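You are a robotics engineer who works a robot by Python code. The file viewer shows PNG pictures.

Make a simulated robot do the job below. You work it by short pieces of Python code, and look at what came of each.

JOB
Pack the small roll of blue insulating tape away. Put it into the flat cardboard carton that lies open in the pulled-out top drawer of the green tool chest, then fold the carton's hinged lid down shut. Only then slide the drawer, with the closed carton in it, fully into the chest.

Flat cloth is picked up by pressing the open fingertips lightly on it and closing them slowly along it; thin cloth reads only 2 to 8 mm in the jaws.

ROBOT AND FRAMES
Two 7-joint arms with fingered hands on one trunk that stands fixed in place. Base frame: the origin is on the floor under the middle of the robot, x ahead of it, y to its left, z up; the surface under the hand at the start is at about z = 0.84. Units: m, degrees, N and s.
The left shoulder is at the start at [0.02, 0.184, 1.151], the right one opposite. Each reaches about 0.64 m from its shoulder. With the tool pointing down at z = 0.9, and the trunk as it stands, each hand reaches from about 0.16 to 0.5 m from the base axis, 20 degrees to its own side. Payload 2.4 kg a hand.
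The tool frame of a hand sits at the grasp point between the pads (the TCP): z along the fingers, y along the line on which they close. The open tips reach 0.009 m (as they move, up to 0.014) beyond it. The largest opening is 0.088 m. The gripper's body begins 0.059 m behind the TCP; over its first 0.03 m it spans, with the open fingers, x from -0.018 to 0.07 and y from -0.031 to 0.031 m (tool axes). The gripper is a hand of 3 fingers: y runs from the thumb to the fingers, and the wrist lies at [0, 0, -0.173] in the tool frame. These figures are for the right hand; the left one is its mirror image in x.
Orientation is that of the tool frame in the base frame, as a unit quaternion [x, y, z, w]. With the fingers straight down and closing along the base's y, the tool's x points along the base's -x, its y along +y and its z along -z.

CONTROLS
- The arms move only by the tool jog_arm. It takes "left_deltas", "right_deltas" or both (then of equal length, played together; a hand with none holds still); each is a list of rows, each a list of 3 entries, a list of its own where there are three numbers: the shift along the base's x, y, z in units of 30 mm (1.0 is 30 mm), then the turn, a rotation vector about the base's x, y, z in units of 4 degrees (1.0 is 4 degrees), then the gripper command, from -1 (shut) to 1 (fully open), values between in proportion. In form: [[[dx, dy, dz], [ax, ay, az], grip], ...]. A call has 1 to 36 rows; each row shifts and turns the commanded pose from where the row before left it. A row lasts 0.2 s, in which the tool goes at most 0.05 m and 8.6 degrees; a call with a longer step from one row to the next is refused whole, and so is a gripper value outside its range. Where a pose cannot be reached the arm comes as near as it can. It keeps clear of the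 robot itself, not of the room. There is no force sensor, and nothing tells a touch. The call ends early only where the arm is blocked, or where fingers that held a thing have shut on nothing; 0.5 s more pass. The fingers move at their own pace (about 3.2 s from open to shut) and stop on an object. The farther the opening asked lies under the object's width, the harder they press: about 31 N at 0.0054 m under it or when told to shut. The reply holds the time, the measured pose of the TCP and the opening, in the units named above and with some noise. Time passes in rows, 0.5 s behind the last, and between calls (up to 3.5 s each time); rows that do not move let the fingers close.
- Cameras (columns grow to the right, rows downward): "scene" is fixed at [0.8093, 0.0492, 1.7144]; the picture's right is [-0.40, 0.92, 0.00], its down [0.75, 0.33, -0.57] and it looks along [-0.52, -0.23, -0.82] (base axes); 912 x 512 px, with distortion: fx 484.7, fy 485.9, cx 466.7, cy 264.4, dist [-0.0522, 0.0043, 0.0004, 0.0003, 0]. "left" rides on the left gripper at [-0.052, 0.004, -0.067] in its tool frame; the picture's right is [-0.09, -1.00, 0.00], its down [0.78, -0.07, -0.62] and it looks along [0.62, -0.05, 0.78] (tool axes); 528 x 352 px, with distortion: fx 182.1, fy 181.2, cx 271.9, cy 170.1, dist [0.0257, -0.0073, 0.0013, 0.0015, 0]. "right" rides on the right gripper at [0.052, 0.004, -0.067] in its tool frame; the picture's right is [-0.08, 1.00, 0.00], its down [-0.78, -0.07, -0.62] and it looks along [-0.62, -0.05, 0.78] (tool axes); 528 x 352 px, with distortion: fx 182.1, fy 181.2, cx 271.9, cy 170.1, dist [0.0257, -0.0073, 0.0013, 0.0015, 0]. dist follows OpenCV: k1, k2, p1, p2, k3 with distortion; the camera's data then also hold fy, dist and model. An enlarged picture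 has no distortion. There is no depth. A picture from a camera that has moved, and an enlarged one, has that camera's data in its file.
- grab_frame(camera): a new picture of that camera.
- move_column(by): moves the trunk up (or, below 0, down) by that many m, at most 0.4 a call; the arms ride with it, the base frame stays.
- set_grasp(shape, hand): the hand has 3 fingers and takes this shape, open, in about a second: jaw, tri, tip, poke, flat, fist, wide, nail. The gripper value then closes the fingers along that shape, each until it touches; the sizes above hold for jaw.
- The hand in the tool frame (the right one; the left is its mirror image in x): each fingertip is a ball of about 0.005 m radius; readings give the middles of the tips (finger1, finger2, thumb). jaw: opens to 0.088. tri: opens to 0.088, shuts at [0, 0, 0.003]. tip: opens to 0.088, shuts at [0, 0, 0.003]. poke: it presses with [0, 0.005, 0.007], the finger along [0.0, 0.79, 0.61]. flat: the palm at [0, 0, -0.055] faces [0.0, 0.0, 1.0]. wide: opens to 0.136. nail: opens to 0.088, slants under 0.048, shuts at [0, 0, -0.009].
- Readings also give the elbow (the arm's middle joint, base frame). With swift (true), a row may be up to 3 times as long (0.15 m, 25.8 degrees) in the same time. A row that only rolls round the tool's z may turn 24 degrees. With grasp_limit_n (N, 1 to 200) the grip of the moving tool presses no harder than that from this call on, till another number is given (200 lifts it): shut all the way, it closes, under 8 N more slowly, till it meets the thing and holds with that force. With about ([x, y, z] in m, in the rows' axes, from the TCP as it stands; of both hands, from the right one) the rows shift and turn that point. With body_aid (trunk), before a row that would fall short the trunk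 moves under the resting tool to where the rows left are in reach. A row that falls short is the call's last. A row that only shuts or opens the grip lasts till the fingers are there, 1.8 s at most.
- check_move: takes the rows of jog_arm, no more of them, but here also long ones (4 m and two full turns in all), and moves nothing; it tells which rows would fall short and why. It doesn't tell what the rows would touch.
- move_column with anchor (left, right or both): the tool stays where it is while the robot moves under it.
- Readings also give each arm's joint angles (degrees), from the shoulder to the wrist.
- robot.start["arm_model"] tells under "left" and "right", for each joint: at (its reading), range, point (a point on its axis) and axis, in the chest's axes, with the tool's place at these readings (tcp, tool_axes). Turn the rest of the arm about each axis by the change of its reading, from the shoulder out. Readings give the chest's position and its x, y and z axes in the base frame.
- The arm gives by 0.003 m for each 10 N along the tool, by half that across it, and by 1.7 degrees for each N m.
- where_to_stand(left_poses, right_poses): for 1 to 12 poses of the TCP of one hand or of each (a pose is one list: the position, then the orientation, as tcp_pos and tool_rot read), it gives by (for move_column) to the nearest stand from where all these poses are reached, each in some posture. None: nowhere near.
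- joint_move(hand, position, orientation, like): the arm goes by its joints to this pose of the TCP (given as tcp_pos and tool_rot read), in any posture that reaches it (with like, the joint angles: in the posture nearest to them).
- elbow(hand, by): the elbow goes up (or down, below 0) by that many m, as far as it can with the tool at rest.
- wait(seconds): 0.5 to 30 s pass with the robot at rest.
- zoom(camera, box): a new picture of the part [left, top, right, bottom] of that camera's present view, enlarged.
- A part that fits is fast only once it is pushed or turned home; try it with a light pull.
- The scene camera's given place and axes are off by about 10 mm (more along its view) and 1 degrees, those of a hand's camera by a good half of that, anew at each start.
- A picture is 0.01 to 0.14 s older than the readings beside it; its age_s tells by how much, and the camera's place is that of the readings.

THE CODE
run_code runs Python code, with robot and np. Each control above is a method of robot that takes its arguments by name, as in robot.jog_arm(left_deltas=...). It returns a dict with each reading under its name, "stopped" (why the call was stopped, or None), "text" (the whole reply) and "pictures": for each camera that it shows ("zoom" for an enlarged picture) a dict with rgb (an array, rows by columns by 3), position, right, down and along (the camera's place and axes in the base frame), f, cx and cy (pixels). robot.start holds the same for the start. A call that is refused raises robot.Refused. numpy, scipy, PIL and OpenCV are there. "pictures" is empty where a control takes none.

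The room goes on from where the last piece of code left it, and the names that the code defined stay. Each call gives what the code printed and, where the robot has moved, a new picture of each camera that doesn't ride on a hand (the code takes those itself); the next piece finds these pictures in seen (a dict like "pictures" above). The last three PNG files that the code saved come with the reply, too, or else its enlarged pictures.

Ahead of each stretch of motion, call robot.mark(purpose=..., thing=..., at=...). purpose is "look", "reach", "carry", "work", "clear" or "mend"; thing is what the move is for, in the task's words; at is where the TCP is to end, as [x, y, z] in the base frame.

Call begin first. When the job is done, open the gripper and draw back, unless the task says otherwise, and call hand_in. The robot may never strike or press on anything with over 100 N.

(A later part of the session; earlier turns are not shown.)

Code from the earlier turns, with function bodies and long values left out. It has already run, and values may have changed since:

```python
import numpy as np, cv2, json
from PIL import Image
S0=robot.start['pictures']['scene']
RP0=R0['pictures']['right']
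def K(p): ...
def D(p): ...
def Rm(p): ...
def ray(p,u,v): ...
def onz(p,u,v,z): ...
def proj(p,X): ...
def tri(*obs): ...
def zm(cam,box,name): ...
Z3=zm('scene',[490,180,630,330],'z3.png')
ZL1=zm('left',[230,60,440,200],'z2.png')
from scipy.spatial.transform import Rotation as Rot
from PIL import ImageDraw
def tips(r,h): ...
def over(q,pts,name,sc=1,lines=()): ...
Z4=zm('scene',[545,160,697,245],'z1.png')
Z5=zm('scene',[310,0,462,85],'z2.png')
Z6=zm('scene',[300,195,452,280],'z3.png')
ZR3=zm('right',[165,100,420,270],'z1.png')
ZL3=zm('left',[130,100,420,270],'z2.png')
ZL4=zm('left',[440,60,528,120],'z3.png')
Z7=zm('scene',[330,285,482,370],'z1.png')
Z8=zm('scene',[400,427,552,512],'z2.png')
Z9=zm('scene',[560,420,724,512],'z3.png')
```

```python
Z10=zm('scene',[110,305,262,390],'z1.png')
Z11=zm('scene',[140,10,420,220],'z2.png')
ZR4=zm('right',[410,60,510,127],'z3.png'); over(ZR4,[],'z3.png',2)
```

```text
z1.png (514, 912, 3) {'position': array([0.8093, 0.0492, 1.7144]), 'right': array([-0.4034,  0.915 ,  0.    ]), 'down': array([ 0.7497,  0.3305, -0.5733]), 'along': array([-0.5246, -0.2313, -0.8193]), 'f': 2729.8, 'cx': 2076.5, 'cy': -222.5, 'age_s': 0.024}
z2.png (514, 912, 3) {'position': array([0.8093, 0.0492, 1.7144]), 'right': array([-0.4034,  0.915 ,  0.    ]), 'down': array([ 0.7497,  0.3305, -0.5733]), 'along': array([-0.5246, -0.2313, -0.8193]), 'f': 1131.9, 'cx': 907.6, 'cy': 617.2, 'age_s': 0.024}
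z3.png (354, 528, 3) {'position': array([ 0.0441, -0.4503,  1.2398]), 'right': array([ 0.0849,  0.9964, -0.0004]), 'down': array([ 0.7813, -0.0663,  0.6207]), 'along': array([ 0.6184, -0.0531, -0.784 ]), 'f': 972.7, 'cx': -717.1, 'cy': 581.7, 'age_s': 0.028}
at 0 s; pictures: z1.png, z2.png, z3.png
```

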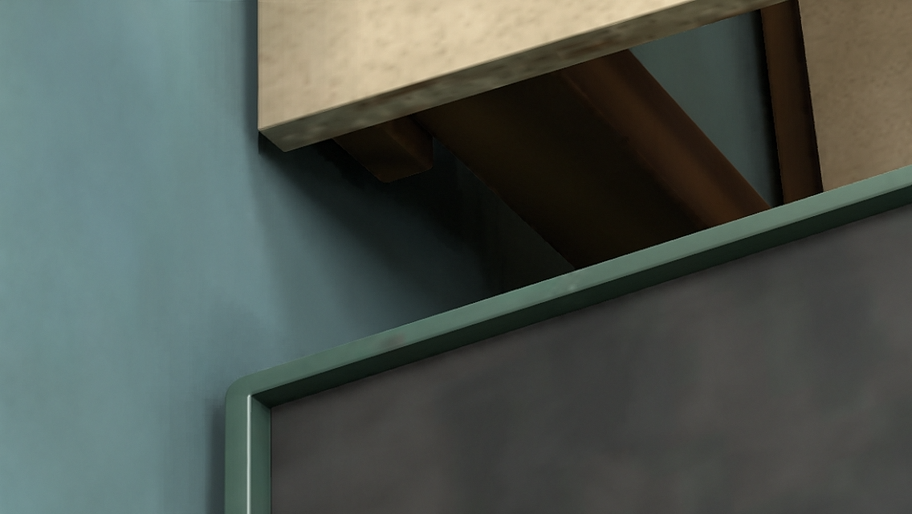

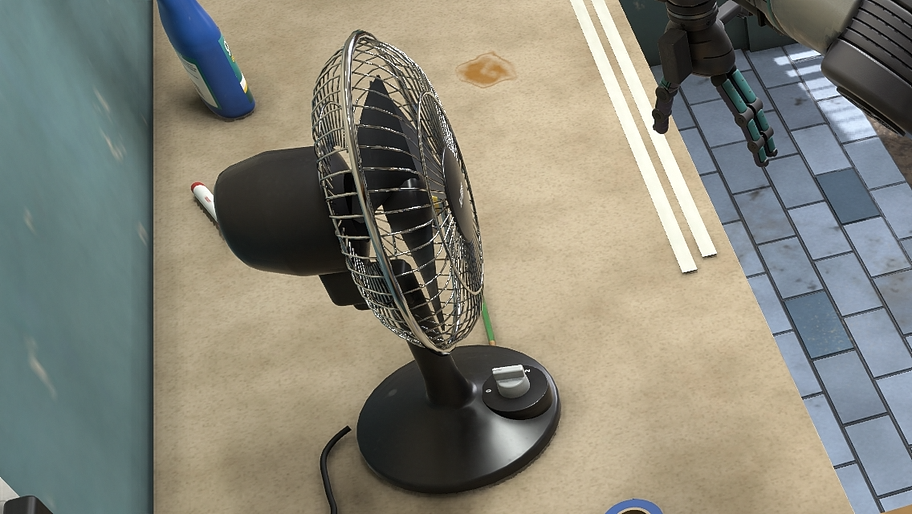

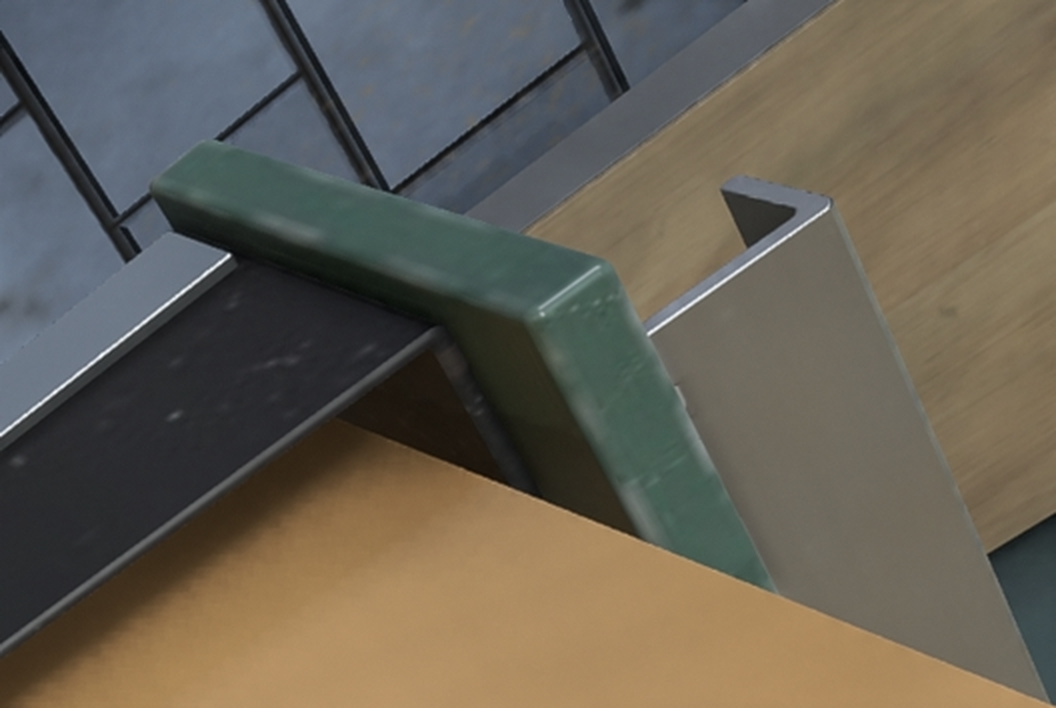

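```python
from scipy.optimize import least_squares
def corr(p,c):
    q=dict(p); R=Rm(p); q['position']=np.array(p['position'])+R.T@c[:3]
    R2=Rot.from_rotvec(c[3:]).as_matrix()@R
    q['right'],q['down'],q['along']=R2; return q
def s3(u,v,s=3): return ((u+.5)/s-.5,(v+.5)/s-.5)
TL=tips(robot.start,'left'); TR=tips(robot.start,'right')
P0=dict(th=45.,thc=45.,ca=0.15,cb=0.2,cl=0.33,cw=0.33,cz=0.79,phi=92.,ll=0.33,fl=0.02,fin=0.012,fo=0.0,
 tx=.28,ty=-.48,tz=.86,ka=0.06,kb=.525,kd=.45,kz=.86,da=.09,db=.16,dz=.83,dt=.013,ha=.11,hb=.125,hz=.82,hl=.55,
 p1x=-.2,p1y=.1,p2x=-.4,p2y=.4,bz=.84,ba=-.05,bb0=.33,bb1=.98,pex=.15,pey=-.7,pez=.845,kx=.2,ky=-.6,kkz=.88,fz=.77)
def fr(th):
    t=np.radians(th); return np.array([[np.cos(t),np.sin(t),0],[np.sin(t),-np.cos(t),0],[0,0,1]])
def model(m):
    F=fr(m['th']); C=fr(m['thc']); W=lambda a,b,z:np.array([a,b,z])@F
    H=W(m['ca'],m['cb'],m['cz']); Cc=lambda a,b,z:H+np.array([a,b,z])@C
    ph=np.radians(m['phi']); Ld=lambda r,b,n:Cc(r*np.cos(ph)+n*np.sin(ph),b,r*np.sin(ph)-n*np.cos(ph))
    return dict(h0=Cc(0,0,0),h1=Cc(0,m['cw'],0),f0=Cc(m['cl'],0,0),f1=Cc(m['cl'],m['cw'],0),
      fb0=Cc(m['cl']-.003,.003,m['fz']-m['cz']),hb0=Cc(.003,.003,m['fz']-m['cz']),
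      l0=Ld(m['ll'],0,0),l1=Ld(m['ll'],m['cw'],0),
      ff0=Ld(m['ll']+m['fo'],m['fin'],m['fl']),ff1=Ld(m['ll']+m['fo'],m['cw']-m['fin'],m['fl']),
      fr0=Ld(m['ll']+m['fo'],m['fin'],-.002),fr1=Ld(m['ll']+m['fo'],m['cw']-m['fin'],-.002),
      tape=np.array([m['tx'],m['ty'],m['tz']]),k0=W(m['ka'],m['kb'],m['kz']),k1=W(m['ka'],m['kb']+m['kd'],m['kz']),
      d0=W(m['da'],m['db'],m['dz']),d1=W(m['da'],m['db']+m['dt'],m['dz']),n0=W(m['ha'],m['hb'],m['hz']),n1=W(m['ha']+m['hl'],m['hb'],m['hz']),
      p1=np.array([m['p1x'],m['p1y'],0]),p2=np.array([m['p2x'],m['p2y'],0]),
      b0=W(m['ba'],m['bb0'],m['bz']),b1=W(m['ba'],m['bb1'],m['bz']),
      L1=TL[0],L2=TL[1],LT=TL[2],R1=TR[0],R2=TR[1],RT=TR[2])
OBS=[('s',Z4,'L1',574,395,5),('s',Z4,'LT',171,244,5),('s',Z5,'R1',593,403,4),('s',Z5,'R2',569,427,4),('s',Z5,'RT',322,345,4),
('r',ZR3,'R1',*s3(1392,298),5),('r',ZR3,'R2',*s3(1328,452),5),('r',ZR3,'RT',*s3(165,465),8),
('l',ZL3,'L1',*s3(123,298),5),('l',ZL3,'L2',*s3(200,452),5),('l',ZL3,'LT',*s3(1372,455),8),
('s',Z6,'tape',297.5,178.5,2),('r',ZR3,'tape',*s3(636,325),.7),('l',ZL4,'tape',461,229,3),
('s',Z3,'l0',425,53,1.5),('l',ZL3,'l0',*s3(1152,500),1),('s',Z6,'l1',416,322,2),
('s',Z3,'ff0',417,83,1.5),('l',ZL3,'ff0',*s3(1178,428),1),('s',Z6,'ff1',496,352,2),
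('s',Z3,'fr0',396,50,1.5),('l',ZL3,'fr0',*s3(1228,488),1),('s',Z6,'fr1',473,287,2),
('s',Z3,'h0',370,409,2),('l',ZL1,'h0',181,90,2),('s',Z7,'h1',404,366,2),('s',Z8,'f1',287,441,2),('s',Z9,'f0',253,83,2),
('s',Z3,'hb0',362,437,3),
('s',Z3,'p1',637,480,1.5),('l',ZL3,'p1',*s3(627,230),1),('s',S0,'p2',*s3(1409,571,2),.7),('l',ZL3,'p2',*s3(427,403),1),
('s',Z7,'k0',280,84,3),('r',ZR3,'k0',*s3(999,566),1),('s',Z10,'k1',240,388,3),('r',ZR3,'k1',*s3(468,938),1),
('s',Z3,'d0',402,286,2),('l',ZL3,'d0',*s3(953,198),1),('r',ZR4,'d0',*s3(606,262,2),2),
('l',ZL3,'d1',*s3(973,181),1),('r',ZR4,'d1',*s3(532,320,2),2),
('s',Z3,'n0',462,299,1.5),('l',ZL3,'n0',*s3(866,208),1),('r',ZR4,'n0',*s3(833,200,2),2),('s',Z9,'n1',776,460,2),
('r',ZR3,'b0',*s3(1225,66),1),('s',Z10,'b1',259,129,2),('r',ZR3,'b1',*s3(313,853),3),
]
keys=list(P0)
def unpack(x): return {'s':x[:6],'l':x[6:12],'r':x[12:18]},dict(zip(keys,x[18:]))
def res(x,show=False):
    cs,m=unpack(x); M=model(m); r=[]
    for c,p,n,u,v,s in OBS:
        X=M[n] if isinstance(n,str) else n
        e=(proj(corr(p,cs[c]),X)[0]-[u,v]); r+=list(e/s)
        if show and np.abs(e/s).max()>1.2: print(c,n,e)
    r+=list(cs['s'][:3]/[.007,.007,.012])+list(cs['s'][3:]/np.radians(.8))
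    for c in 'lr': r+=list(cs[c][:3]/[.004,.004,.007])+list(cs[c][3:]/np.radians(.5))
    r+=[(m[k]-P0[k])/(100 if k in('th','thc','phi') else 1) for k in keys]
    r+=[(m['tz']-m['bz']-.019)/.002]
    return np.array(r)
sol=least_squares(res,np.r_[np.zeros(18),[P0[k] for k in keys]],x_scale='jac')
CS,m=unpack(sol.x); res(sol.x,True)
sd=np.sqrt(np.diag(np.linalg.inv(sol.jac.T@sol.jac)))
for c in CS: print(c,CS[c][:3],np.degrees(CS[c][3:]))
print({k:(round(m[k],4),round(s,4)) for k,s in zip(keys,sd[18:])})
M=model(m)
for k in M: print(k,M[k])
```

```text
s [-0.0065 -0.0005 -0.0002] [0.3053 0.2979 0.2003]
l [-0.0002  0.0014  0.0034] [ 0.1782  0.2539 -0.7055]
r [-0.0061 -0.0014 -0.0066] [ 0.2753 -0.1004 -0.079 ]
{'th': (np.float64(44.9928), np.float64(0.1589)), 'thc': (np.float64(44.7991), np.float64(0.1639)), 'ca': (np.float64(0.1249), np.float64(0.0028)), 'cb': (np.float64(0.1934), np.float64(0.0013)), 'cl': (np.float64(0.3316), np.float64(0.0018)), 'cw': (np.float64(0.3324), np.float64(0.0016)), 'cz': (np.float64(0.7432), np.float64(0.0045)), 'phi': (np.float64(93.344), np.float64(0.3558)), 'll': (np.float64(0.3342), np.float64(0.003)), 'fl': (np.float64(0.0234), np.float64(0.0007)), 'fin': (np.float64(0.017), np.float64(0.0004)), 'fo': (np.float64(0.0058), np.float64(0.0008)), 'tx': (np.float64(0.2825), np.float64(0.0014)), 'ty': (np.float64(-0.4895), np.float64(0.0017)), 'tz': (np.float64(0.8632), np.float64(0.0024)), 'ka': (np.float64(0.0671), np.float64(0.0023)), 'kb': (np.float64(0.5385), np.float64(0.0013)), 'kd': (np.float64(0.4469), np.float64(0.0023)), 'kz': (np.float64(0.8649), np.float64(0.003)), 'da': (np.float64(0.0878), np.float64(0.002)), 'db': (np.float64(0.1621), np.float64(0.0014)), 'dz': (np.float64(0.8236), np.float64(0.0031)), 'dt': (np.float64(0.0135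), np.float64(0.0007)), 'ha': (np.float64(0.1099), np.float64(0.002)), 'hb': (np.float64(0.1284), np.float64(0.0015)), 'hz': (np.float64(0.8222), np.float64(0.0032)), 'hl': (np.float64(0.519), np.float64(0.0025)), 'p1x': (np.float64(-0.2611), np.float64(0.0045)), 'p1y': (np.float64(0.2), np.float64(0.004)), 'p2x': (np.float64(-0.5797), np.float64(0.0059)), 'p2y': (np.float64(0.5149), np.float64(0.0051)), 'bz': (np.float64(0.8448), np.float64(0.0025)), 'ba': (np.float64(-0.048), np.float64(0.0023)), 'bb0': (np.float64(0.3358), np.float64(0.0013)), 'bb1': (np.float64(0.9901), np.float64(0.0025)), 'pex': (np.float64(0.15), np.float64(1.0)), 'pey': (np.float64(-0.7), np.float64(1.0)), 'pez': (np.float64(0.845), np.float64(1.0)), 'kx': (np.float64(0.2), np.float64(1.0)), 'ky': (np.float64(-0.6), np.float64(1.0)), 'kkz': (np.float64(0.88), np.float64(1.0)), 'fz': (np.float64(0.7118), np.float64(0.0062))}
h0 [ 0.225  -0.0485  0.7432]
h1 [ 0.4592 -0.2843  0.7432]
f0 [0.4603 0.1852 0.7432]
f1 [ 0.6945 -0.0507  0.7432]
fb0 [0.4603 0.1809 0.7118]
hb0 [ 0.2293 -0.0485  0.7118]
l0 [ 0.2112 -0.0622  1.0768]
l1 [ 0.4454 -0.2981  1.0768]
ff0 [ 0.2395 -0.058   1.084 ]
ff1 [ 0.4498 -0.2698  1.084 ]
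fr0 [ 0.2215 -0.0759  1.0825]
fr1 [ 0.4318 -0.2877  1.0825]
tape [ 0.2825 -0.4895  0.8632]
k0 [ 0.4282 -0.3334  0.8649]
k1 [ 0.7442 -0.6495  0.8649]
d0 [ 0.1767 -0.0526  0.8236]
d1 [ 0.1863 -0.0621  0.8236]
n0 [ 0.1686 -0.0131  0.8222]
n1 [0.5356 0.3538 0.8222]
p1 [-0.2611  0.2     0.    ]
p2 [-0.5797  0.5149  0.    ]
b0 [ 0.2035 -0.2714  0.8448]
b1 [ 0.6661 -0.7341  0.8448]
L1 [0.3321 0.0896 1.2022]
L2 [0.3157 0.0901 1.2023]
LT [ 0.3241 -0.0099  1.2016]
R1 [ 0.0886 -0.4049  1.1687]
R2 [ 0.1044 -0.4055  1.169 ]
RT [ 0.0968 -0.5046  1.1699]
at 0 s; pictures: none, as the robot has not moved
```

```python
cS=lambda p:corr(p,CS['s']); cL=lambda p:corr(p,CS['l']); cR=lambda p:corr(p,CS['r'])
F=fr(45.0); AB=lambda X:np.array(X)@F.T; W=lambda a,b,z:np.array([a,b,z],float)@F
X,e=tri((cS(Z11),461,190),(cR(RP0),240/3,612/3)); print('fan hub',X,e,AB(X))
X,e=tri((cS(Z11),508,370),(cR(RP0),487/3,392/3)); print('fan knob',X,e,AB(X))
X,e=tri((cS(Z7),345,222),(cR(ZR3),1058/3,562/3)); print('lock',X,e,AB(X))
print('fan base',onz(cS(Z11),458,417,.855),onz(cS(Z11),530,470,.85))
for uv in ((216,187),(380,170),(305,116),(290,241)):
    P=onz(cS(Z6),*uv,m['tz']); print(P,np.linalg.norm(P-M['tape']))
r=robot.check_move(right_deltas=[[[(0.2825-.0967)/.03,(-.4895+.4542)/.03,(0.95-1.1725)/.03],[0,0,0],1],[[0,0,-.094/.03],[0,0,0],1]])
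print(r)
print(robot.where_to_stand(left_poses=[list(W(.27,.29,.725))+[0,1,0,0]]))
```

```text
fan hub [ 0.1734 -0.6751  1.1105] [0.0001, 0.0001] [-0.3548  0.5999  1.1105]
fan knob [ 0.1867 -0.6887  0.9056] [0.0008, 0.0008] [-0.3549  0.619   0.9056]
lock [ 0.4552 -0.2964  0.8393] [0.0001, 0.0001] [0.1123 0.5314 0.8393]
fan base [ 0.2284 -0.7395  0.855 ] [ 0.2566 -0.6305  0.85  ]
[ 0.2985 -0.5154  0.8632] 0.03050366855538386
[ 0.2659 -0.4627  0.8632] 0.03144051236508503
[ 0.2544 -0.5034  0.8632] 0.03134215878872764
[ 0.3094 -0.4757  0.8632] 0.03020793701568843
{'stopped': None, 'text': 'every row is in reach\nright fingertips at the last pose, as now bent (base frame): [[0.275, -0.442, 0.852], [0.291, -0.442, 0.852], [0.283, -0.541, 0.853]]', 'every row is in reach': '', 'right fingertips at the last pose, as now bent (base frame)': [[0.275, -0.442, 0.852], [0.291, -0.442, 0.852], [0.283, -0.541, 0.853]], 'pictures': {}}
{'stopped': None, 'text': 'by: -0.2', 'by': -0.2, 'pictures': {}}
at 0 s; pictures: scene
```

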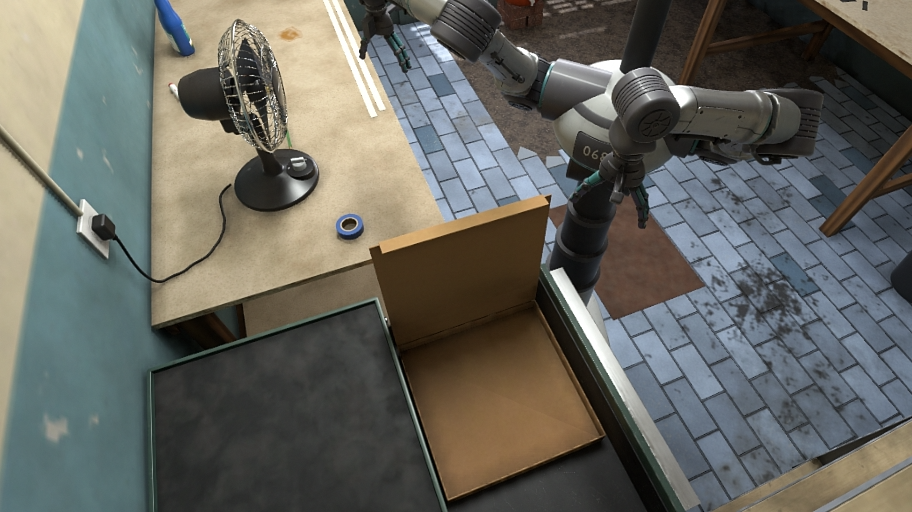

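```python
AM=robot.start['arm_model']
def fk(h,q,cz=1.1502):
    A=AM[h]; R=np.eye(3); t=np.zeros(3); pts=[]
    for i in range(7):
        p=np.array(A['point'][i]); ax=np.array(A['axis'][i]); ax=ax/np.linalg.norm(ax)
        pts.append(R@p+t)
        Ri=Rot.from_rotvec(ax*np.radians(q[i]-A['at'][i])).as_matrix()
        t=t+R@(p-Ri@p); R=R@Ri
    o=np.array([0,0,cz])
    return R@np.array(A['tcp'])+t+o, R@np.array(A['tool_axes']).T, np.array(pts)+o
def ik(h,p,R,q0,cz=1.1502,w=1e-4,ez=None):
    rg=np.array(AM[h]['range'])
    def f(q):
        P,Rr,pts=fk(h,q,cz)
        r=np.r_[(P-p),0.2*Rot.from_matrix(Rr@R.as_matrix().T).as_rotvec(),w*np.radians(q-q0)]
        if ez is not None: r=np.r_[r,0.02*(pts[3][2]-ez)]
        return r
    s=least_squares(f,np.clip(q0,rg[:,0]+.1,rg[:,1]-.1),bounds=(rg[:,0],rg[:,1]))
    return s.x,np.linalg.norm(s.fun[:6])
def ori(z,y):
    z=np.array(z,float);z/=np.linalg.norm(z);y=np.array(y,float);y=y-z*(y@z);y/=np.linalg.norm(y)
    return Rot.from_matrix(np.c_[np.cross(y,z),y,z])
DOWN=Rot.from_quat([0,1,0,0])
qL=np.array(robot.start['left_joint angles']);qR=np.array(robot.start['right_joint angles'])
print(fk('left',np.zeros(7)),fk('right',np.zeros(7)))
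for ez in (1.0,1.05,1.1,1.15,1.2):
    q,e=ik('right',np.array([.2825,-.4895,.856]),DOWN,qR,ez=ez); print('grasp',q.round(),round(e,4),fk('right',q)[2][3])
Hp=np.array([.34,0,1.2])
for ez in (1.0,1.1,1.2,1.3):
    q,e=ik('right',Hp,ori([0,1,0],[0,0,1]),qR,ez=ez); print('R',q.round(),round(e,4),fk('right',q)[2][3])
    for s in (1,-1):
        q,e=ik('left',Hp,ori([0,-1,0],[s,0,0]),qL,ez=ez); print('L',s,q.round(),round(e,4),fk('left',q)[2][3])
c=np.array([0.1734,-0.6751,1.1105]); n=np.array([np.cos(np.radians(129)),np.sin(np.radians(129)),0]); u=np.cross([0,0,1],n)
ring=[c-0.05*n+0.15*(np.cos(t)*u+np.sin(t)*np.array([0,0,1])) for t in np.linspace(0,2*np.pi,25)]
over(cS(Z11),[c],'z1.png',lines=[ring]); over(cR(RP0),[c],'z2.png',2,lines=[ring])
```

```text
(array([0.0199, 0.1844, 0.5173]), array([[ 0.0002,  1.    ,  0.0002],
       [ 1.    , -0.0002, -0.0001],
       [-0.0001,  0.0002, -1.    ]]), array([[ 0.0197,  0.1233,  1.1504],
       [ 0.0197,  0.1844,  1.1504],
       [ 0.0197,  0.1844,  1.0786],
       [-0.0065,  0.1844,  0.9112],
       [ 0.0197,  0.1844,  0.8404],
       [ 0.0198,  0.1844,  0.6903],
       [ 0.0198,  0.1844,  0.6353]])) (array([ 0.0197, -0.1843,  0.5172]), array([[ 0.    ,  1.    ,  0.0001],
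       [ 1.    , -0.    , -0.0002],
       [-0.0002,  0.0001, -1.    ]]), array([[ 0.0197, -0.1231,  1.1504],
       [ 0.0198, -0.1842,  1.1503],
       [ 0.0197, -0.1842,  1.0785],
       [-0.0064, -0.1843,  0.9111],
       [ 0.0197, -0.1843,  0.8404],
       [ 0.0197, -0.1844,  0.6903],
       [ 0.0198, -0.1843,  0.6353]]))
grasp [  42.   23. -124.   62.  -24.  103.   28.] 0.0 [ 0.1706 -0.2992  1.0023]
grasp [ 63.  17. -93.  62. -62.  88.  11.] 0.0 [ 0.2177 -0.2779  1.0505]
grasp [ 79.  19. -71.  62. -88.  72.   7.] 0.0 [ 0.2326 -0.2848  1.1002]
grasp [  95.   28.  -47.   62. -119.   54.   11.] 0.0 [ 0.2235 -0.3123  1.1497]
grasp [ 107.   42.  -23.   62. -163.   42.   32.] 0.0 [ 0.1897 -0.3525  1.1776]
R [145. -23. -18. 104. -71. 112.  48.] 0.0001 [ 0.1682 -0.0983  1.3193]
L 1 [  59.   30.  147.  104.  117.   55. -124.] 0.0 [0.215  0.2914 1.0592]
L -1 [ 59.  30. 147. 104. 117.  55.  56.] 0.0 [0.215  0.2914 1.0592]
R [145. -23. -18. 104. -71. 112.  48.] 0.0001 [ 0.1681 -0.0983  1.3194]
L 1 [  70.   40.  129.  104.  135.   43. -136.] 0.0 [0.2099 0.323  1.0999]
L -1 [ 70.  40. 129. 104. 135.  43.  44.] 0.0 [0.2098 0.3232 1.1004]
R [145. -23. -18. 104. -71. 112.  48.] 0.0 [ 0.1681 -0.0983  1.3194]
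L 1 [  89.   47.  103.  104.  164.   34. -158.] 0.0 [0.2023 0.3411 1.1527]
L -1 [ 89.  47. 103. 104. 164.  34.  22.] 0.0 [0.2024 0.3411 1.1527]
R [145. -23. -18. 104. -71. 112.  48.] 0.0 [ 0.1681 -0.0983  1.3194]
L 1 [  89.   47.  103.  104.  164.   34. -158.] 0.0001 [0.2023 0.3411 1.1528]
L -1 [ 89.  47. 103. 104. 164.  34.  22.] 0.0001 [0.2024 0.3411 1.1528]
at 0 s; pictures: z1.png, z2.png
```

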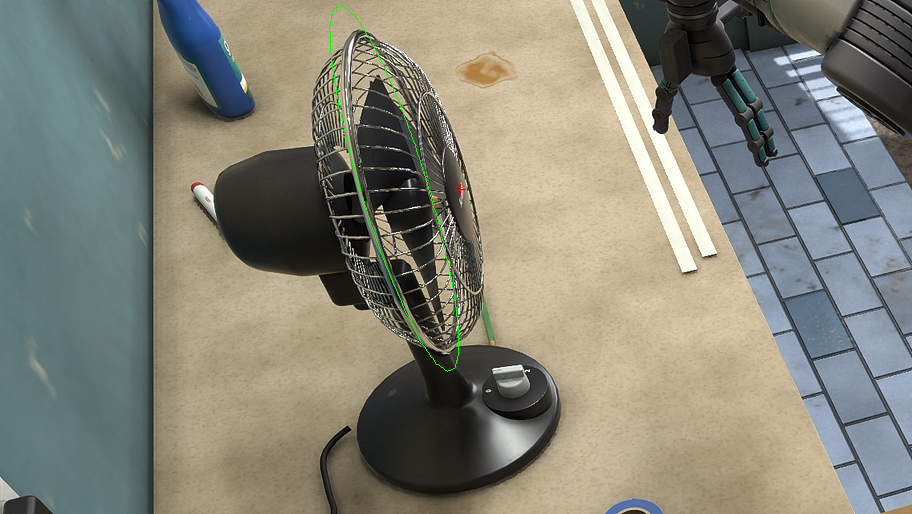

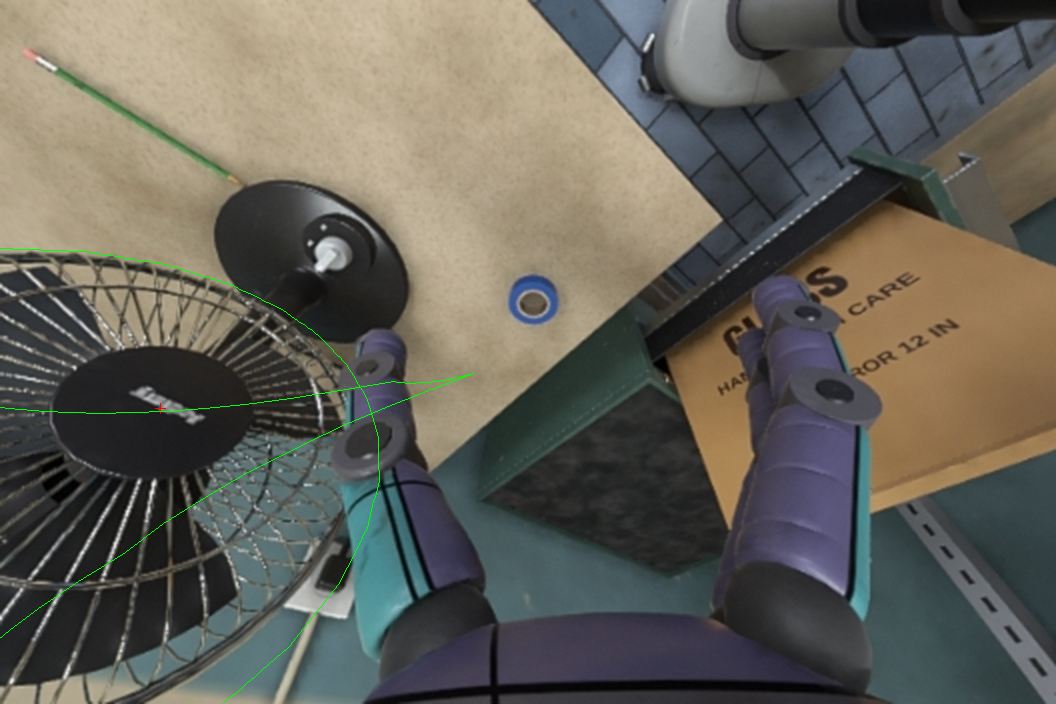

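```python
from scipy.interpolate import CubicSpline, PchipInterpolator, BSpline
from scipy.spatial.transform import Slerp
CMD={h:[np.array(robot.start[h+'_tcp_pos'],float),DOWN,1.0] for h in('left','right')}
def ease(n,ramp=0.3):
    t=(np.arange(n)+.5)/n; v=np.minimum(1,np.minimum(t,1-t)/ramp); v=np.sin(v*np.pi/2); s=np.cumsum(v); return s/s[-1]
def bs(ctrl,s):
    c=np.array(ctrl,float); k=min(3,len(c)-1); n=len(c)
    t=np.r_[np.zeros(k),np.linspace(0,1,n-k+1),np.ones(k)]
    P=BSpline(t,c,k)(np.linspace(0,1,400)); L=np.r_[0,np.cumsum(np.linalg.norm(np.diff(P,axis=0),axis=1))]
    if L[-1]<1e-9: return np.repeat(P[:1],len(s),0)
    return np.c_[[np.interp(np.array(s)*L[-1],L,P[:,i]) for i in range(3)]].T
def path(h,ctrl,n,rots=None,grip=None,start=None,ramp=.3):
    p0,R0_,g0=start or CMD[h]; s=ease(n,ramp); P=bs([p0]+list(ctrl),s)
    ks=[(0,R0_)]+list(rots or []); 
    if ks[-1][0]<1: ks.append((1,ks[-1][1]))
    Rs=Slerp([k[0] for k in ks],Rot.concatenate([k[1] for k in ks]))(np.clip(s,0,1))
    g=np.full(n,g0 if grip is None else grip) if not isinstance(grip,(list,np.ndarray)) else grip
    return [[P[i],Rs[i],float(g[i])] for i in range(n)]
def rows(h,tr):
    p,R,_=CMD[h]; out=[]
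    for P,Q,g in tr:
        out.append([[float(x) for x in (np.array(P)-p)/.03],[float(x) for x in np.degrees((Q*R.inv()).as_rotvec())/4],float(g)]); p,R=np.array(P),Q
    return out
def args(left,right):
    a={}
    if left is not None: a['left_deltas']=rows('left',left)
    if right is not None: a['right_deltas']=rows('right',right)
    return a
def chk(left=None,right=None):
    a=args(left,right)
    for k,v in a.items(): print(k,len(v),'max step',round(max(np.linalg.norm(r[0]) for r in v)*.03,4),round(max(np.linalg.norm(r[1]) for r in v)*4,2))
    r=robot.check_move(**a); print(r['text']); return r
def show(r):
    global LAST; LAST=r
    print('stopped',r['stopped'],'clock',r['clock'],'chest',r['chest position'])
    for h in('left','right'):
        print(h,r[h+'_tcp_pos'],'err',np.array(r[h+'_tcp_pos'])-CMD[h][0],np.degrees((Rot.from_quat(r[h+'_tool_rot'])*CMD[h][1].inv()).as_rotvec()).round(1),'w',r[h+'_grip_width'],'q',r[h+'_joint angles'],'elb',r[h+'_elbow'])
    if r['stopped']: print(r['text'])
def go(left=None,right=None,**kw):
    r=robot.jog_arm(**args(left,right),**kw)
    if left is not None: CMD['left']=[np.array(left[-1][0]),left[-1][1],left[-1][2]]
    if right is not None: CMD['right']=[np.array(right[-1][0]),right[-1][1],right[-1][2]]
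    show(r); return r
T=M['tape'].copy()
RH=ori([0,1,0],[0,0,1]); LH=ori([0,-1,0],[-1,0,0])
for Hp in (np.array([.36,0,1.22]),np.array([.38,0,1.2]),np.array([.33,-.03,1.22])):
  R_=[[[T[0],T[1],.92],DOWN,1],[[T[0],T[1],.856],DOWN,1],[[T[0],T[1]+.02,1.05],DOWN,1],[[.3,-.35,1.17],Rot.from_euler('x',25,degrees=True)*DOWN,1],[Hp,RH,1],[Hp,RH,1],[Hp,RH,1]]
  l0=CMD['left']
  L_=[l0,l0,l0,[Hp+[0,.09,0],LH,1],[Hp+[0,.08,0],LH,1],[Hp+[0,.03,0],LH,1],[Hp+[0,.006,0],LH,1]]
  chk(L_,R_)
```

```text
left_deltas 7 max step 0.063 120.0
right_deltas 7 max step 0.3586 65.0
every row is in reach
left fingertips at the last pose, as now bent (base frame): [[0.31, 0.003, 1.21], [0.31, 0.003, 1.226], [0.409, 0.003, 1.218]]
right fingertips at the last pose, as now bent (base frame): [[0.352, 0.003, 1.269], [0.368, 0.003, 1.269], [0.36, 0.002, 1.17]]
left_deltas 7 max step 0.075 120.0
right_deltas 7 max step 0.3603 65.0
every row is in reach
left fingertips at the last pose, as now bent (base frame): [[0.33, 0.003, 1.19], [0.33, 0.003, 1.206], [0.429, 0.003, 1.198]]
right fingertips at the last pose, as now bent (base frame): [[0.372, 0.003, 1.249], [0.388, 0.003, 1.249], [0.38, 0.002, 1.15]]
left_deltas 7 max step 0.05 120.0
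right_deltas 7 max step 0.3253 65.0
every row is in reach
left fingertips at the last pose, as now bent (base frame): [[0.28, -0.027, 1.21], [0.28, -0.027, 1.226], [0.379, -0.027, 1.218]]
right fingertips at the last pose, as now bent (base frame): [[0.322, -0.027, 1.269], [0.338, -0.027, 1.269], [0.33, -0.028, 1.17]]
at 0 s; pictures: scene
```

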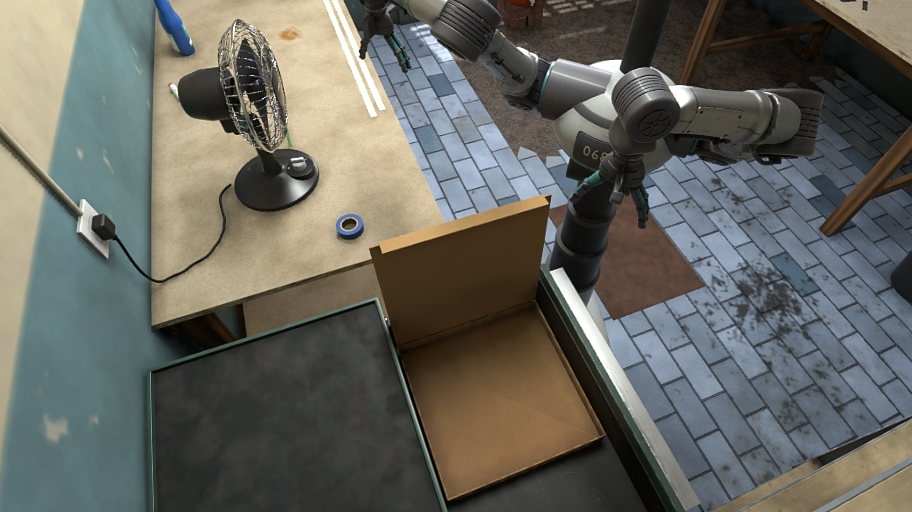

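```python
pre=np.array([T[0],T[1],.898])
tr=path('right',[[.2,-.47,1.10],[T[0],T[1],1.0],pre],13)
chk(right=tr)
robot.mark(purpose='reach',thing='roll of blue insulating tape',at=[float(T[0]),float(T[1]),.857])
r=go(right=tr)
RP1=robot.grab_frame(camera='right')['pictures']['right']
over(cR(RP1),np.vstack([tips(r,'right'),T]),'z1.png',3)
Za=zm('scene',[275,165,427,250],'z2.png'); over(cS(Za),np.vstack([tips(r,'right'),T]),'z2.png')
```

```text
right_deltas 13 max step 0.0339 0.0
every row is in reach
right fingertips at the last pose, as now bent (base frame): [[0.275, -0.442, 0.894], [0.291, -0.442, 0.894], [0.283, -0.541, 0.895]]
stopped None clock 3.0 chest [0.0001, -0.0003, 1.1502]
left [0.324, 0.0405, 1.2047] err [ 0.0003 -0.0002 -0.0003] [-0.1  0.   0. ] w 0.0878 q [134.7, 12.6, 76.6, 71.5, 132.0, 101.6, -31.9] elb [0.1948, 0.2091, 1.3145]
right [0.2833, -0.4911, 0.8988] err [ 0.0008 -0.0016  0.0008] [0. 0. 0.] w 0.0881 q [93.4, 20.1, -64.7, 67.9, -103.8, 67.0, 5.6] elb [0.2377, -0.2917, 1.1519]
z2.png (514, 912, 3) {'position': array([0.8093, 0.0492, 1.7144]), 'right': array([-0.4034,  0.915 ,  0.    ]), 'down': array([ 0.7497,  0.3305, -0.5733]), 'along': array([-0.5246, -0.2313, -0.8193]), 'f': 2868.3, 'cx': 1146.9, 'cy': 596.1, 'age_s': 0.028}
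at 3 s; pictures: scene, z1.png, z2.png
```

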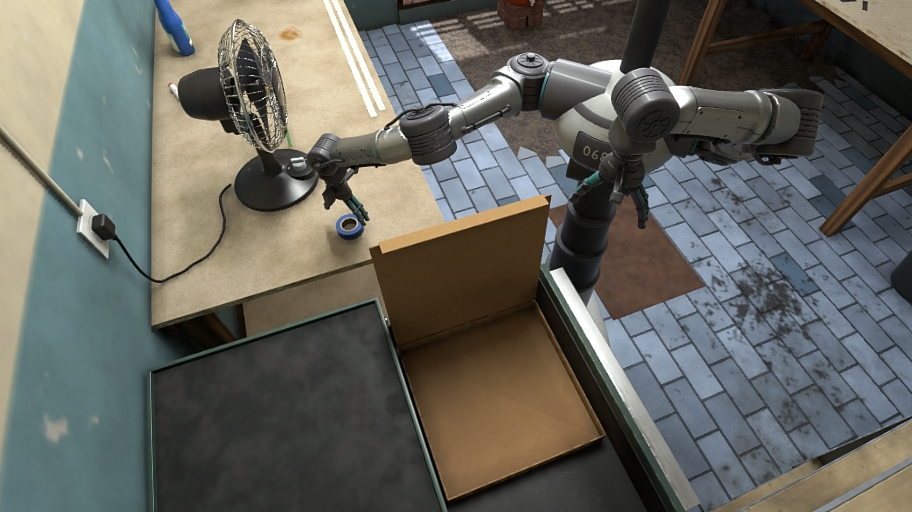

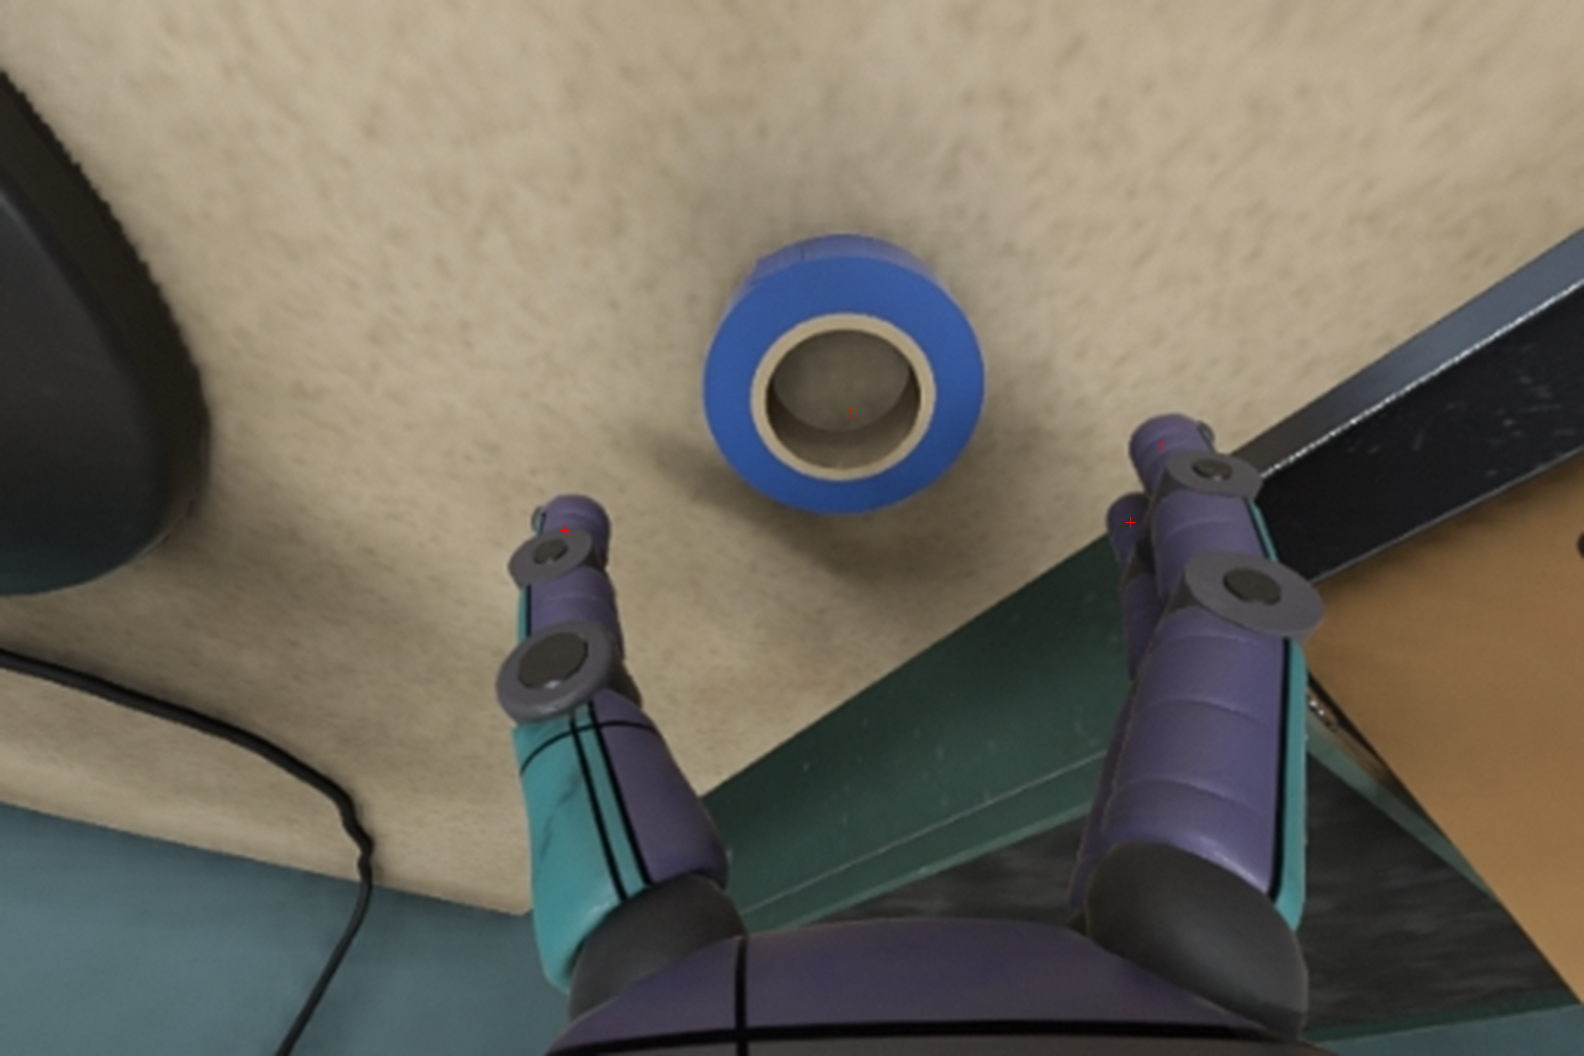

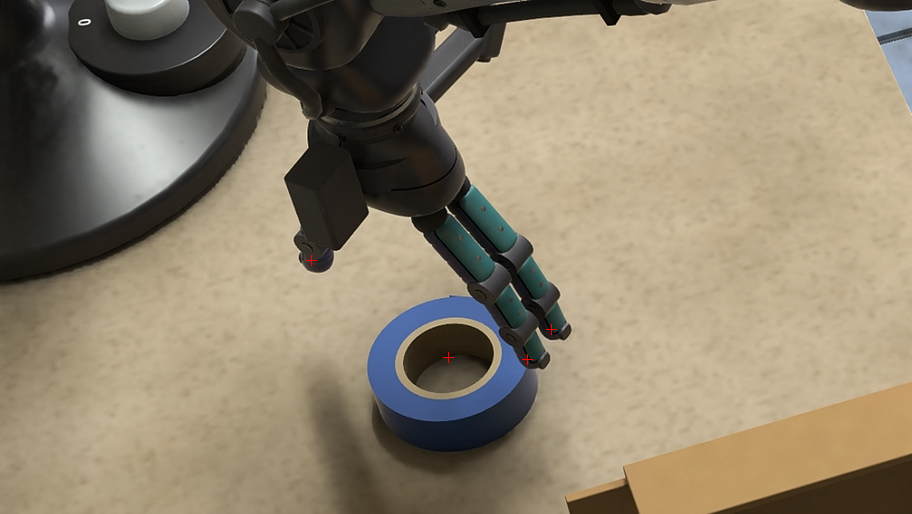

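```python
def circ(P):
    A=np.c_[2*P[:,:2],np.ones(len(P))]; s=np.linalg.lstsq(A,(P[:,:2]**2).sum(1),rcond=None)[0]; return s[:2],np.sqrt(s[2]+s[0]**2+s[1]**2)
def blue_contours(q):
    h=cv2.cvtColor(q['rgb'],cv2.COLOR_RGB2HSV); mk=((h[...,0]>100)&(h[...,0]<120)&(h[...,1]>90)&(h[...,2]>50)).astype(np.uint8)
    cs,hi=cv2.findContours(mk,cv2.RETR_CCOMP,cv2.CHAIN_APPROX_NONE)
    holes=[c for c,x in zip(cs,hi[0]) if x[3]>=0]; return max(holes,key=cv2.contourArea)[:,0].astype(float)
ZRa=zm('right',[205,72,360,176],'z1.png')
for q in (cR(ZRa),cS(Z6)):
    c=blue_contours(q); P=np.array([onz(q,u,v,T[2]) for u,v in c]); cc,rr=circ(P); print(cc,rr,proj(q,np.r_[cc,T[2]]))
    if q['f']<2000: uvR=proj(q,np.r_[cc,T[2]])[0]
TR1=tips(r,'right')
OBS+=[('r',ZRa,'tape',*uvR,3),('s',Za,TR1[0],558,329,3),('s',Za,TR1[1],536,357,3),('s',Za,TR1[2],317,257,3),('r',RP1,'b1',*s3(525,916),1)]
sol=least_squares(res,sol.x,x_scale='jac'); CS,m=unpack(sol.x); res(sol.x,True); M=model(m)
sd=np.sqrt(np.diag(np.linalg.inv(sol.jac.T@sol.jac)))
for c in CS: print(c,CS[c][:3],np.degrees(CS[c][3:]))
print({k:(float(round(m[k],4)),float(round(s,4))) for k,s in zip(keys,sd[18:])})
T=M['tape'].copy()
for q in (cR(ZRa),cS(Z6)):
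    c=blue_contours(q); P=np.array([onz(q,u,v,T[2]) for u,v in c]); print(circ(P))
cyl=lambda c,r,z:[[c[0]+r*np.cos(t),c[1]+r*np.sin(t),z] for t in np.linspace(0,2*np.pi,25)]
over(cS(Z6),[T],'z2.png',lines=[cyl(T,.031,T[2]),cyl(T,.031,T[2]-.019)])
over(cR(ZRa),[T],'z1.png',2,lines=[cyl(T,.031,T[2]),cyl(T,.031,T[2]-.019)])
```

```text
z1.png (354, 528, 3) {'position': array([ 0.2302, -0.4867,  0.9652]), 'right': array([0.0845, 0.9965, 0.0018]), 'down': array([ 0.7808, -0.0673,  0.6211]), 'along': array([ 0.6189, -0.051 , -0.7838]), 'f': 620.0, 'cx': 228.8, 'cy': 333.9, 'age_s': 0.032}
[ 0.2807 -0.491 ] 0.019901978233926226 [[258.8893 213.9812]]
[ 0.2821 -0.4898] 0.02077191641110933 [[296.724  177.6691]]
s [ 0.291  -0.4424  0.8953] [-4.3914 -0.0722]
s [-0.0074 -0.0014 -0.0033] [0.4163 0.2995 0.1597]
l [-0.0001  0.0015  0.0035] [ 0.0505  0.3145 -0.728 ]
r [-0.0064 -0.0008 -0.0077] [ 0.06    0.1475 -0.0875]
{'th': (44.9776, 0.1533), 'thc': (44.7377, 0.1552), 'ca': (0.1246, 0.0026), 'cb': (0.1931, 0.0012), 'cl': (0.3335, 0.0016), 'cw': (0.3344, 0.0013), 'cz': (0.7394, 0.0041), 'phi': (93.3956, 0.3316), 'll': (0.3365, 0.0028), 'fl': (0.0236, 0.0007), 'fin': (0.0172, 0.0004), 'fo': (0.0059, 0.0008), 'tx': (0.2823, 0.0008), 'ty': (-0.4918, 0.0008), 'tz': (0.8606, 0.0012), 'ka': (0.066, 0.002), 'kb': (0.5403, 0.0011), 'kd': (0.4497, 0.0017), 'kz': (0.8621, 0.0018), 'da': (0.0877, 0.0017), 'db': (0.162, 0.001), 'dz': (0.8211, 0.0019), 'dt': (0.0136, 0.0007), 'ha': (0.11, 0.0017), 'hb': (0.1282, 0.0011), 'hz': (0.8197, 0.0021), 'hl': (0.5215, 0.0017), 'p1x': (-0.2571, 0.0038), 'p1y': (0.201, 0.0035), 'p2x': (-0.5752, 0.0053), 'p2y': (0.516, 0.0047), 'bz': (0.8429, 0.0014), 'ba': (-0.0489, 0.002), 'bb0': (0.3362, 0.0012), 'bb1': (0.9941, 0.0015), 'pex': (0.15, 1.0), 'pey': (-0.7, 1.0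), 'pez': (0.845, 1.0), 'kx': (0.2, 1.0), 'ky': (-0.6, 1.0), 'kkz': (0.88, 1.0), 'fz': (0.7074, 0.0058)}
(array([ 0.2819, -0.4917]), np.float64(0.020563626521478313))
(array([ 0.2821, -0.4923]), np.float64(0.020863242985096193))
at 3 s; pictures: z2.png, z1.png
```

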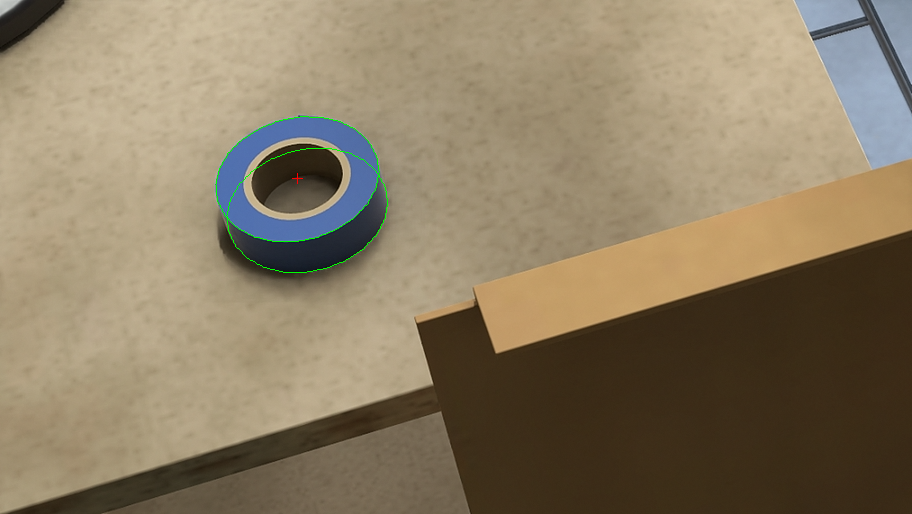

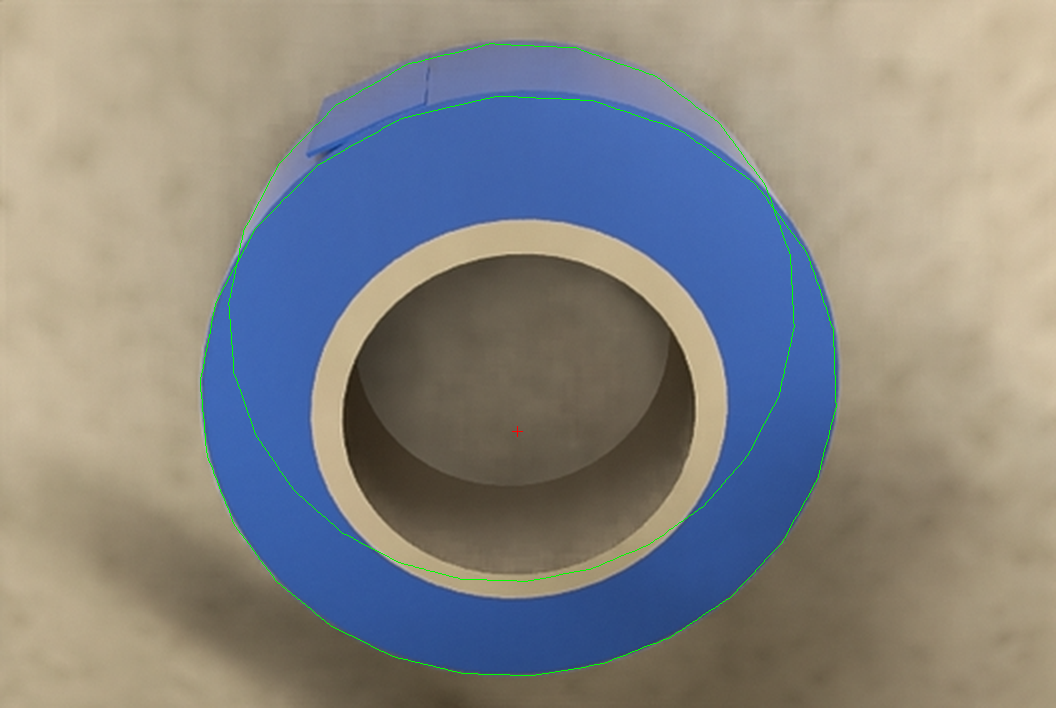

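```python
G=np.array([.2818,-.4912,.8555])
tr=path('right',[G],4); tr+= [[G,DOWN,-1.0]]
robot.mark(purpose='reach',thing='roll of blue insulating tape',at=G.tolist())
r=go(right=tr,grasp_limit_n=15)
print(r['text'])
RP2=robot.grab_frame(camera='right')['pictures']['right']
over(cR(RP2),np.vstack([tips(r,'right'),T]),'z1.png',3)
Za=zm('scene',[275,165,427,250],'z2.png'); over(cS(Za),np.vstack([tips(r,'right'),T]),'z2.png')
```

```text
stopped None clock 6.4 chest [0.0001, -0.0003, 1.1502]
left [0.324, 0.0405, 1.2046] err [ 0.0003 -0.0002 -0.0004] [0. 0. 0.] w 0.0878 q [134.7, 12.6, 76.6, 71.5, 132.0, 101.6, -31.9] elb [0.1948, 0.2091, 1.3145]
right [0.2834, -0.492, 0.8564] err [ 0.0016 -0.0008  0.0009] [0. 0. 0.] w 0.0518 q [86.1, 22.7, -60.2, 61.3, -101.1, 63.6, 7.6] elb [0.2302, -0.2964, 1.1228]
clock: 6.4
left_tcp_pos: [0.324, 0.0405, 1.2046]
left_tool_rot: [0.0, 1.0, 0.0, 0.0]
left_grip_width: 0.0878
left_shape: jaw
left_fingertips: [[-0.0084, 0.0489, 0.0027], [0.008, 0.0494, 0.0026], [-0.0004, -0.0506, 0.0035]]
left_joint angles: [134.7, 12.6, 76.6, 71.5, 132.0, 101.6, -31.9]
left_elbow: [0.1948, 0.2091, 1.3145]
right_tcp_pos: [0.2834, -0.492, 0.8564]
right_tool_rot: [0.0, 1.0, 0.0, 0.0]
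right_grip_width: 0.0518
right_shape: jaw
right_fingertips: [[0.0077, 0.0327, 0.0029], [-0.0076, 0.031, 0.0027], [-0.0005, -0.0342, 0.003]]
right_joint angles: [86.1, 22.7, -60.2, 61.3, -101.1, 63.6, 7.6]
right_elbow: [0.2302, -0.2964, 1.1228]
right joints allow a turn about the tool's z of: [160.0, -200.0]
trunk travel left (down, up): [-0.364, 0.466]
chest position: [0.0001, -0.0003, 1.1502]
chest axes: [[1.0, 0.0, -0.0003], [0.0, 1.0, 0.0001], [0.0003, -0.0001, 1.0]]
z2.png (514, 912, 3) {'position': array([0.8093, 0.0492, 1.7144]), 'right': array([-0.4034,  0.915 ,  0.    ]), 'down': array([ 0.7497,  0.3305, -0.5733]), 'along': array([-0.5246, -0.2313, -0.8193]), 'f': 2868.3, 'cx': 1146.9, 'cy': 596.1, 'age_s': 0.025}
at 6 s; pictures: scene, z1.png, z2.png
```

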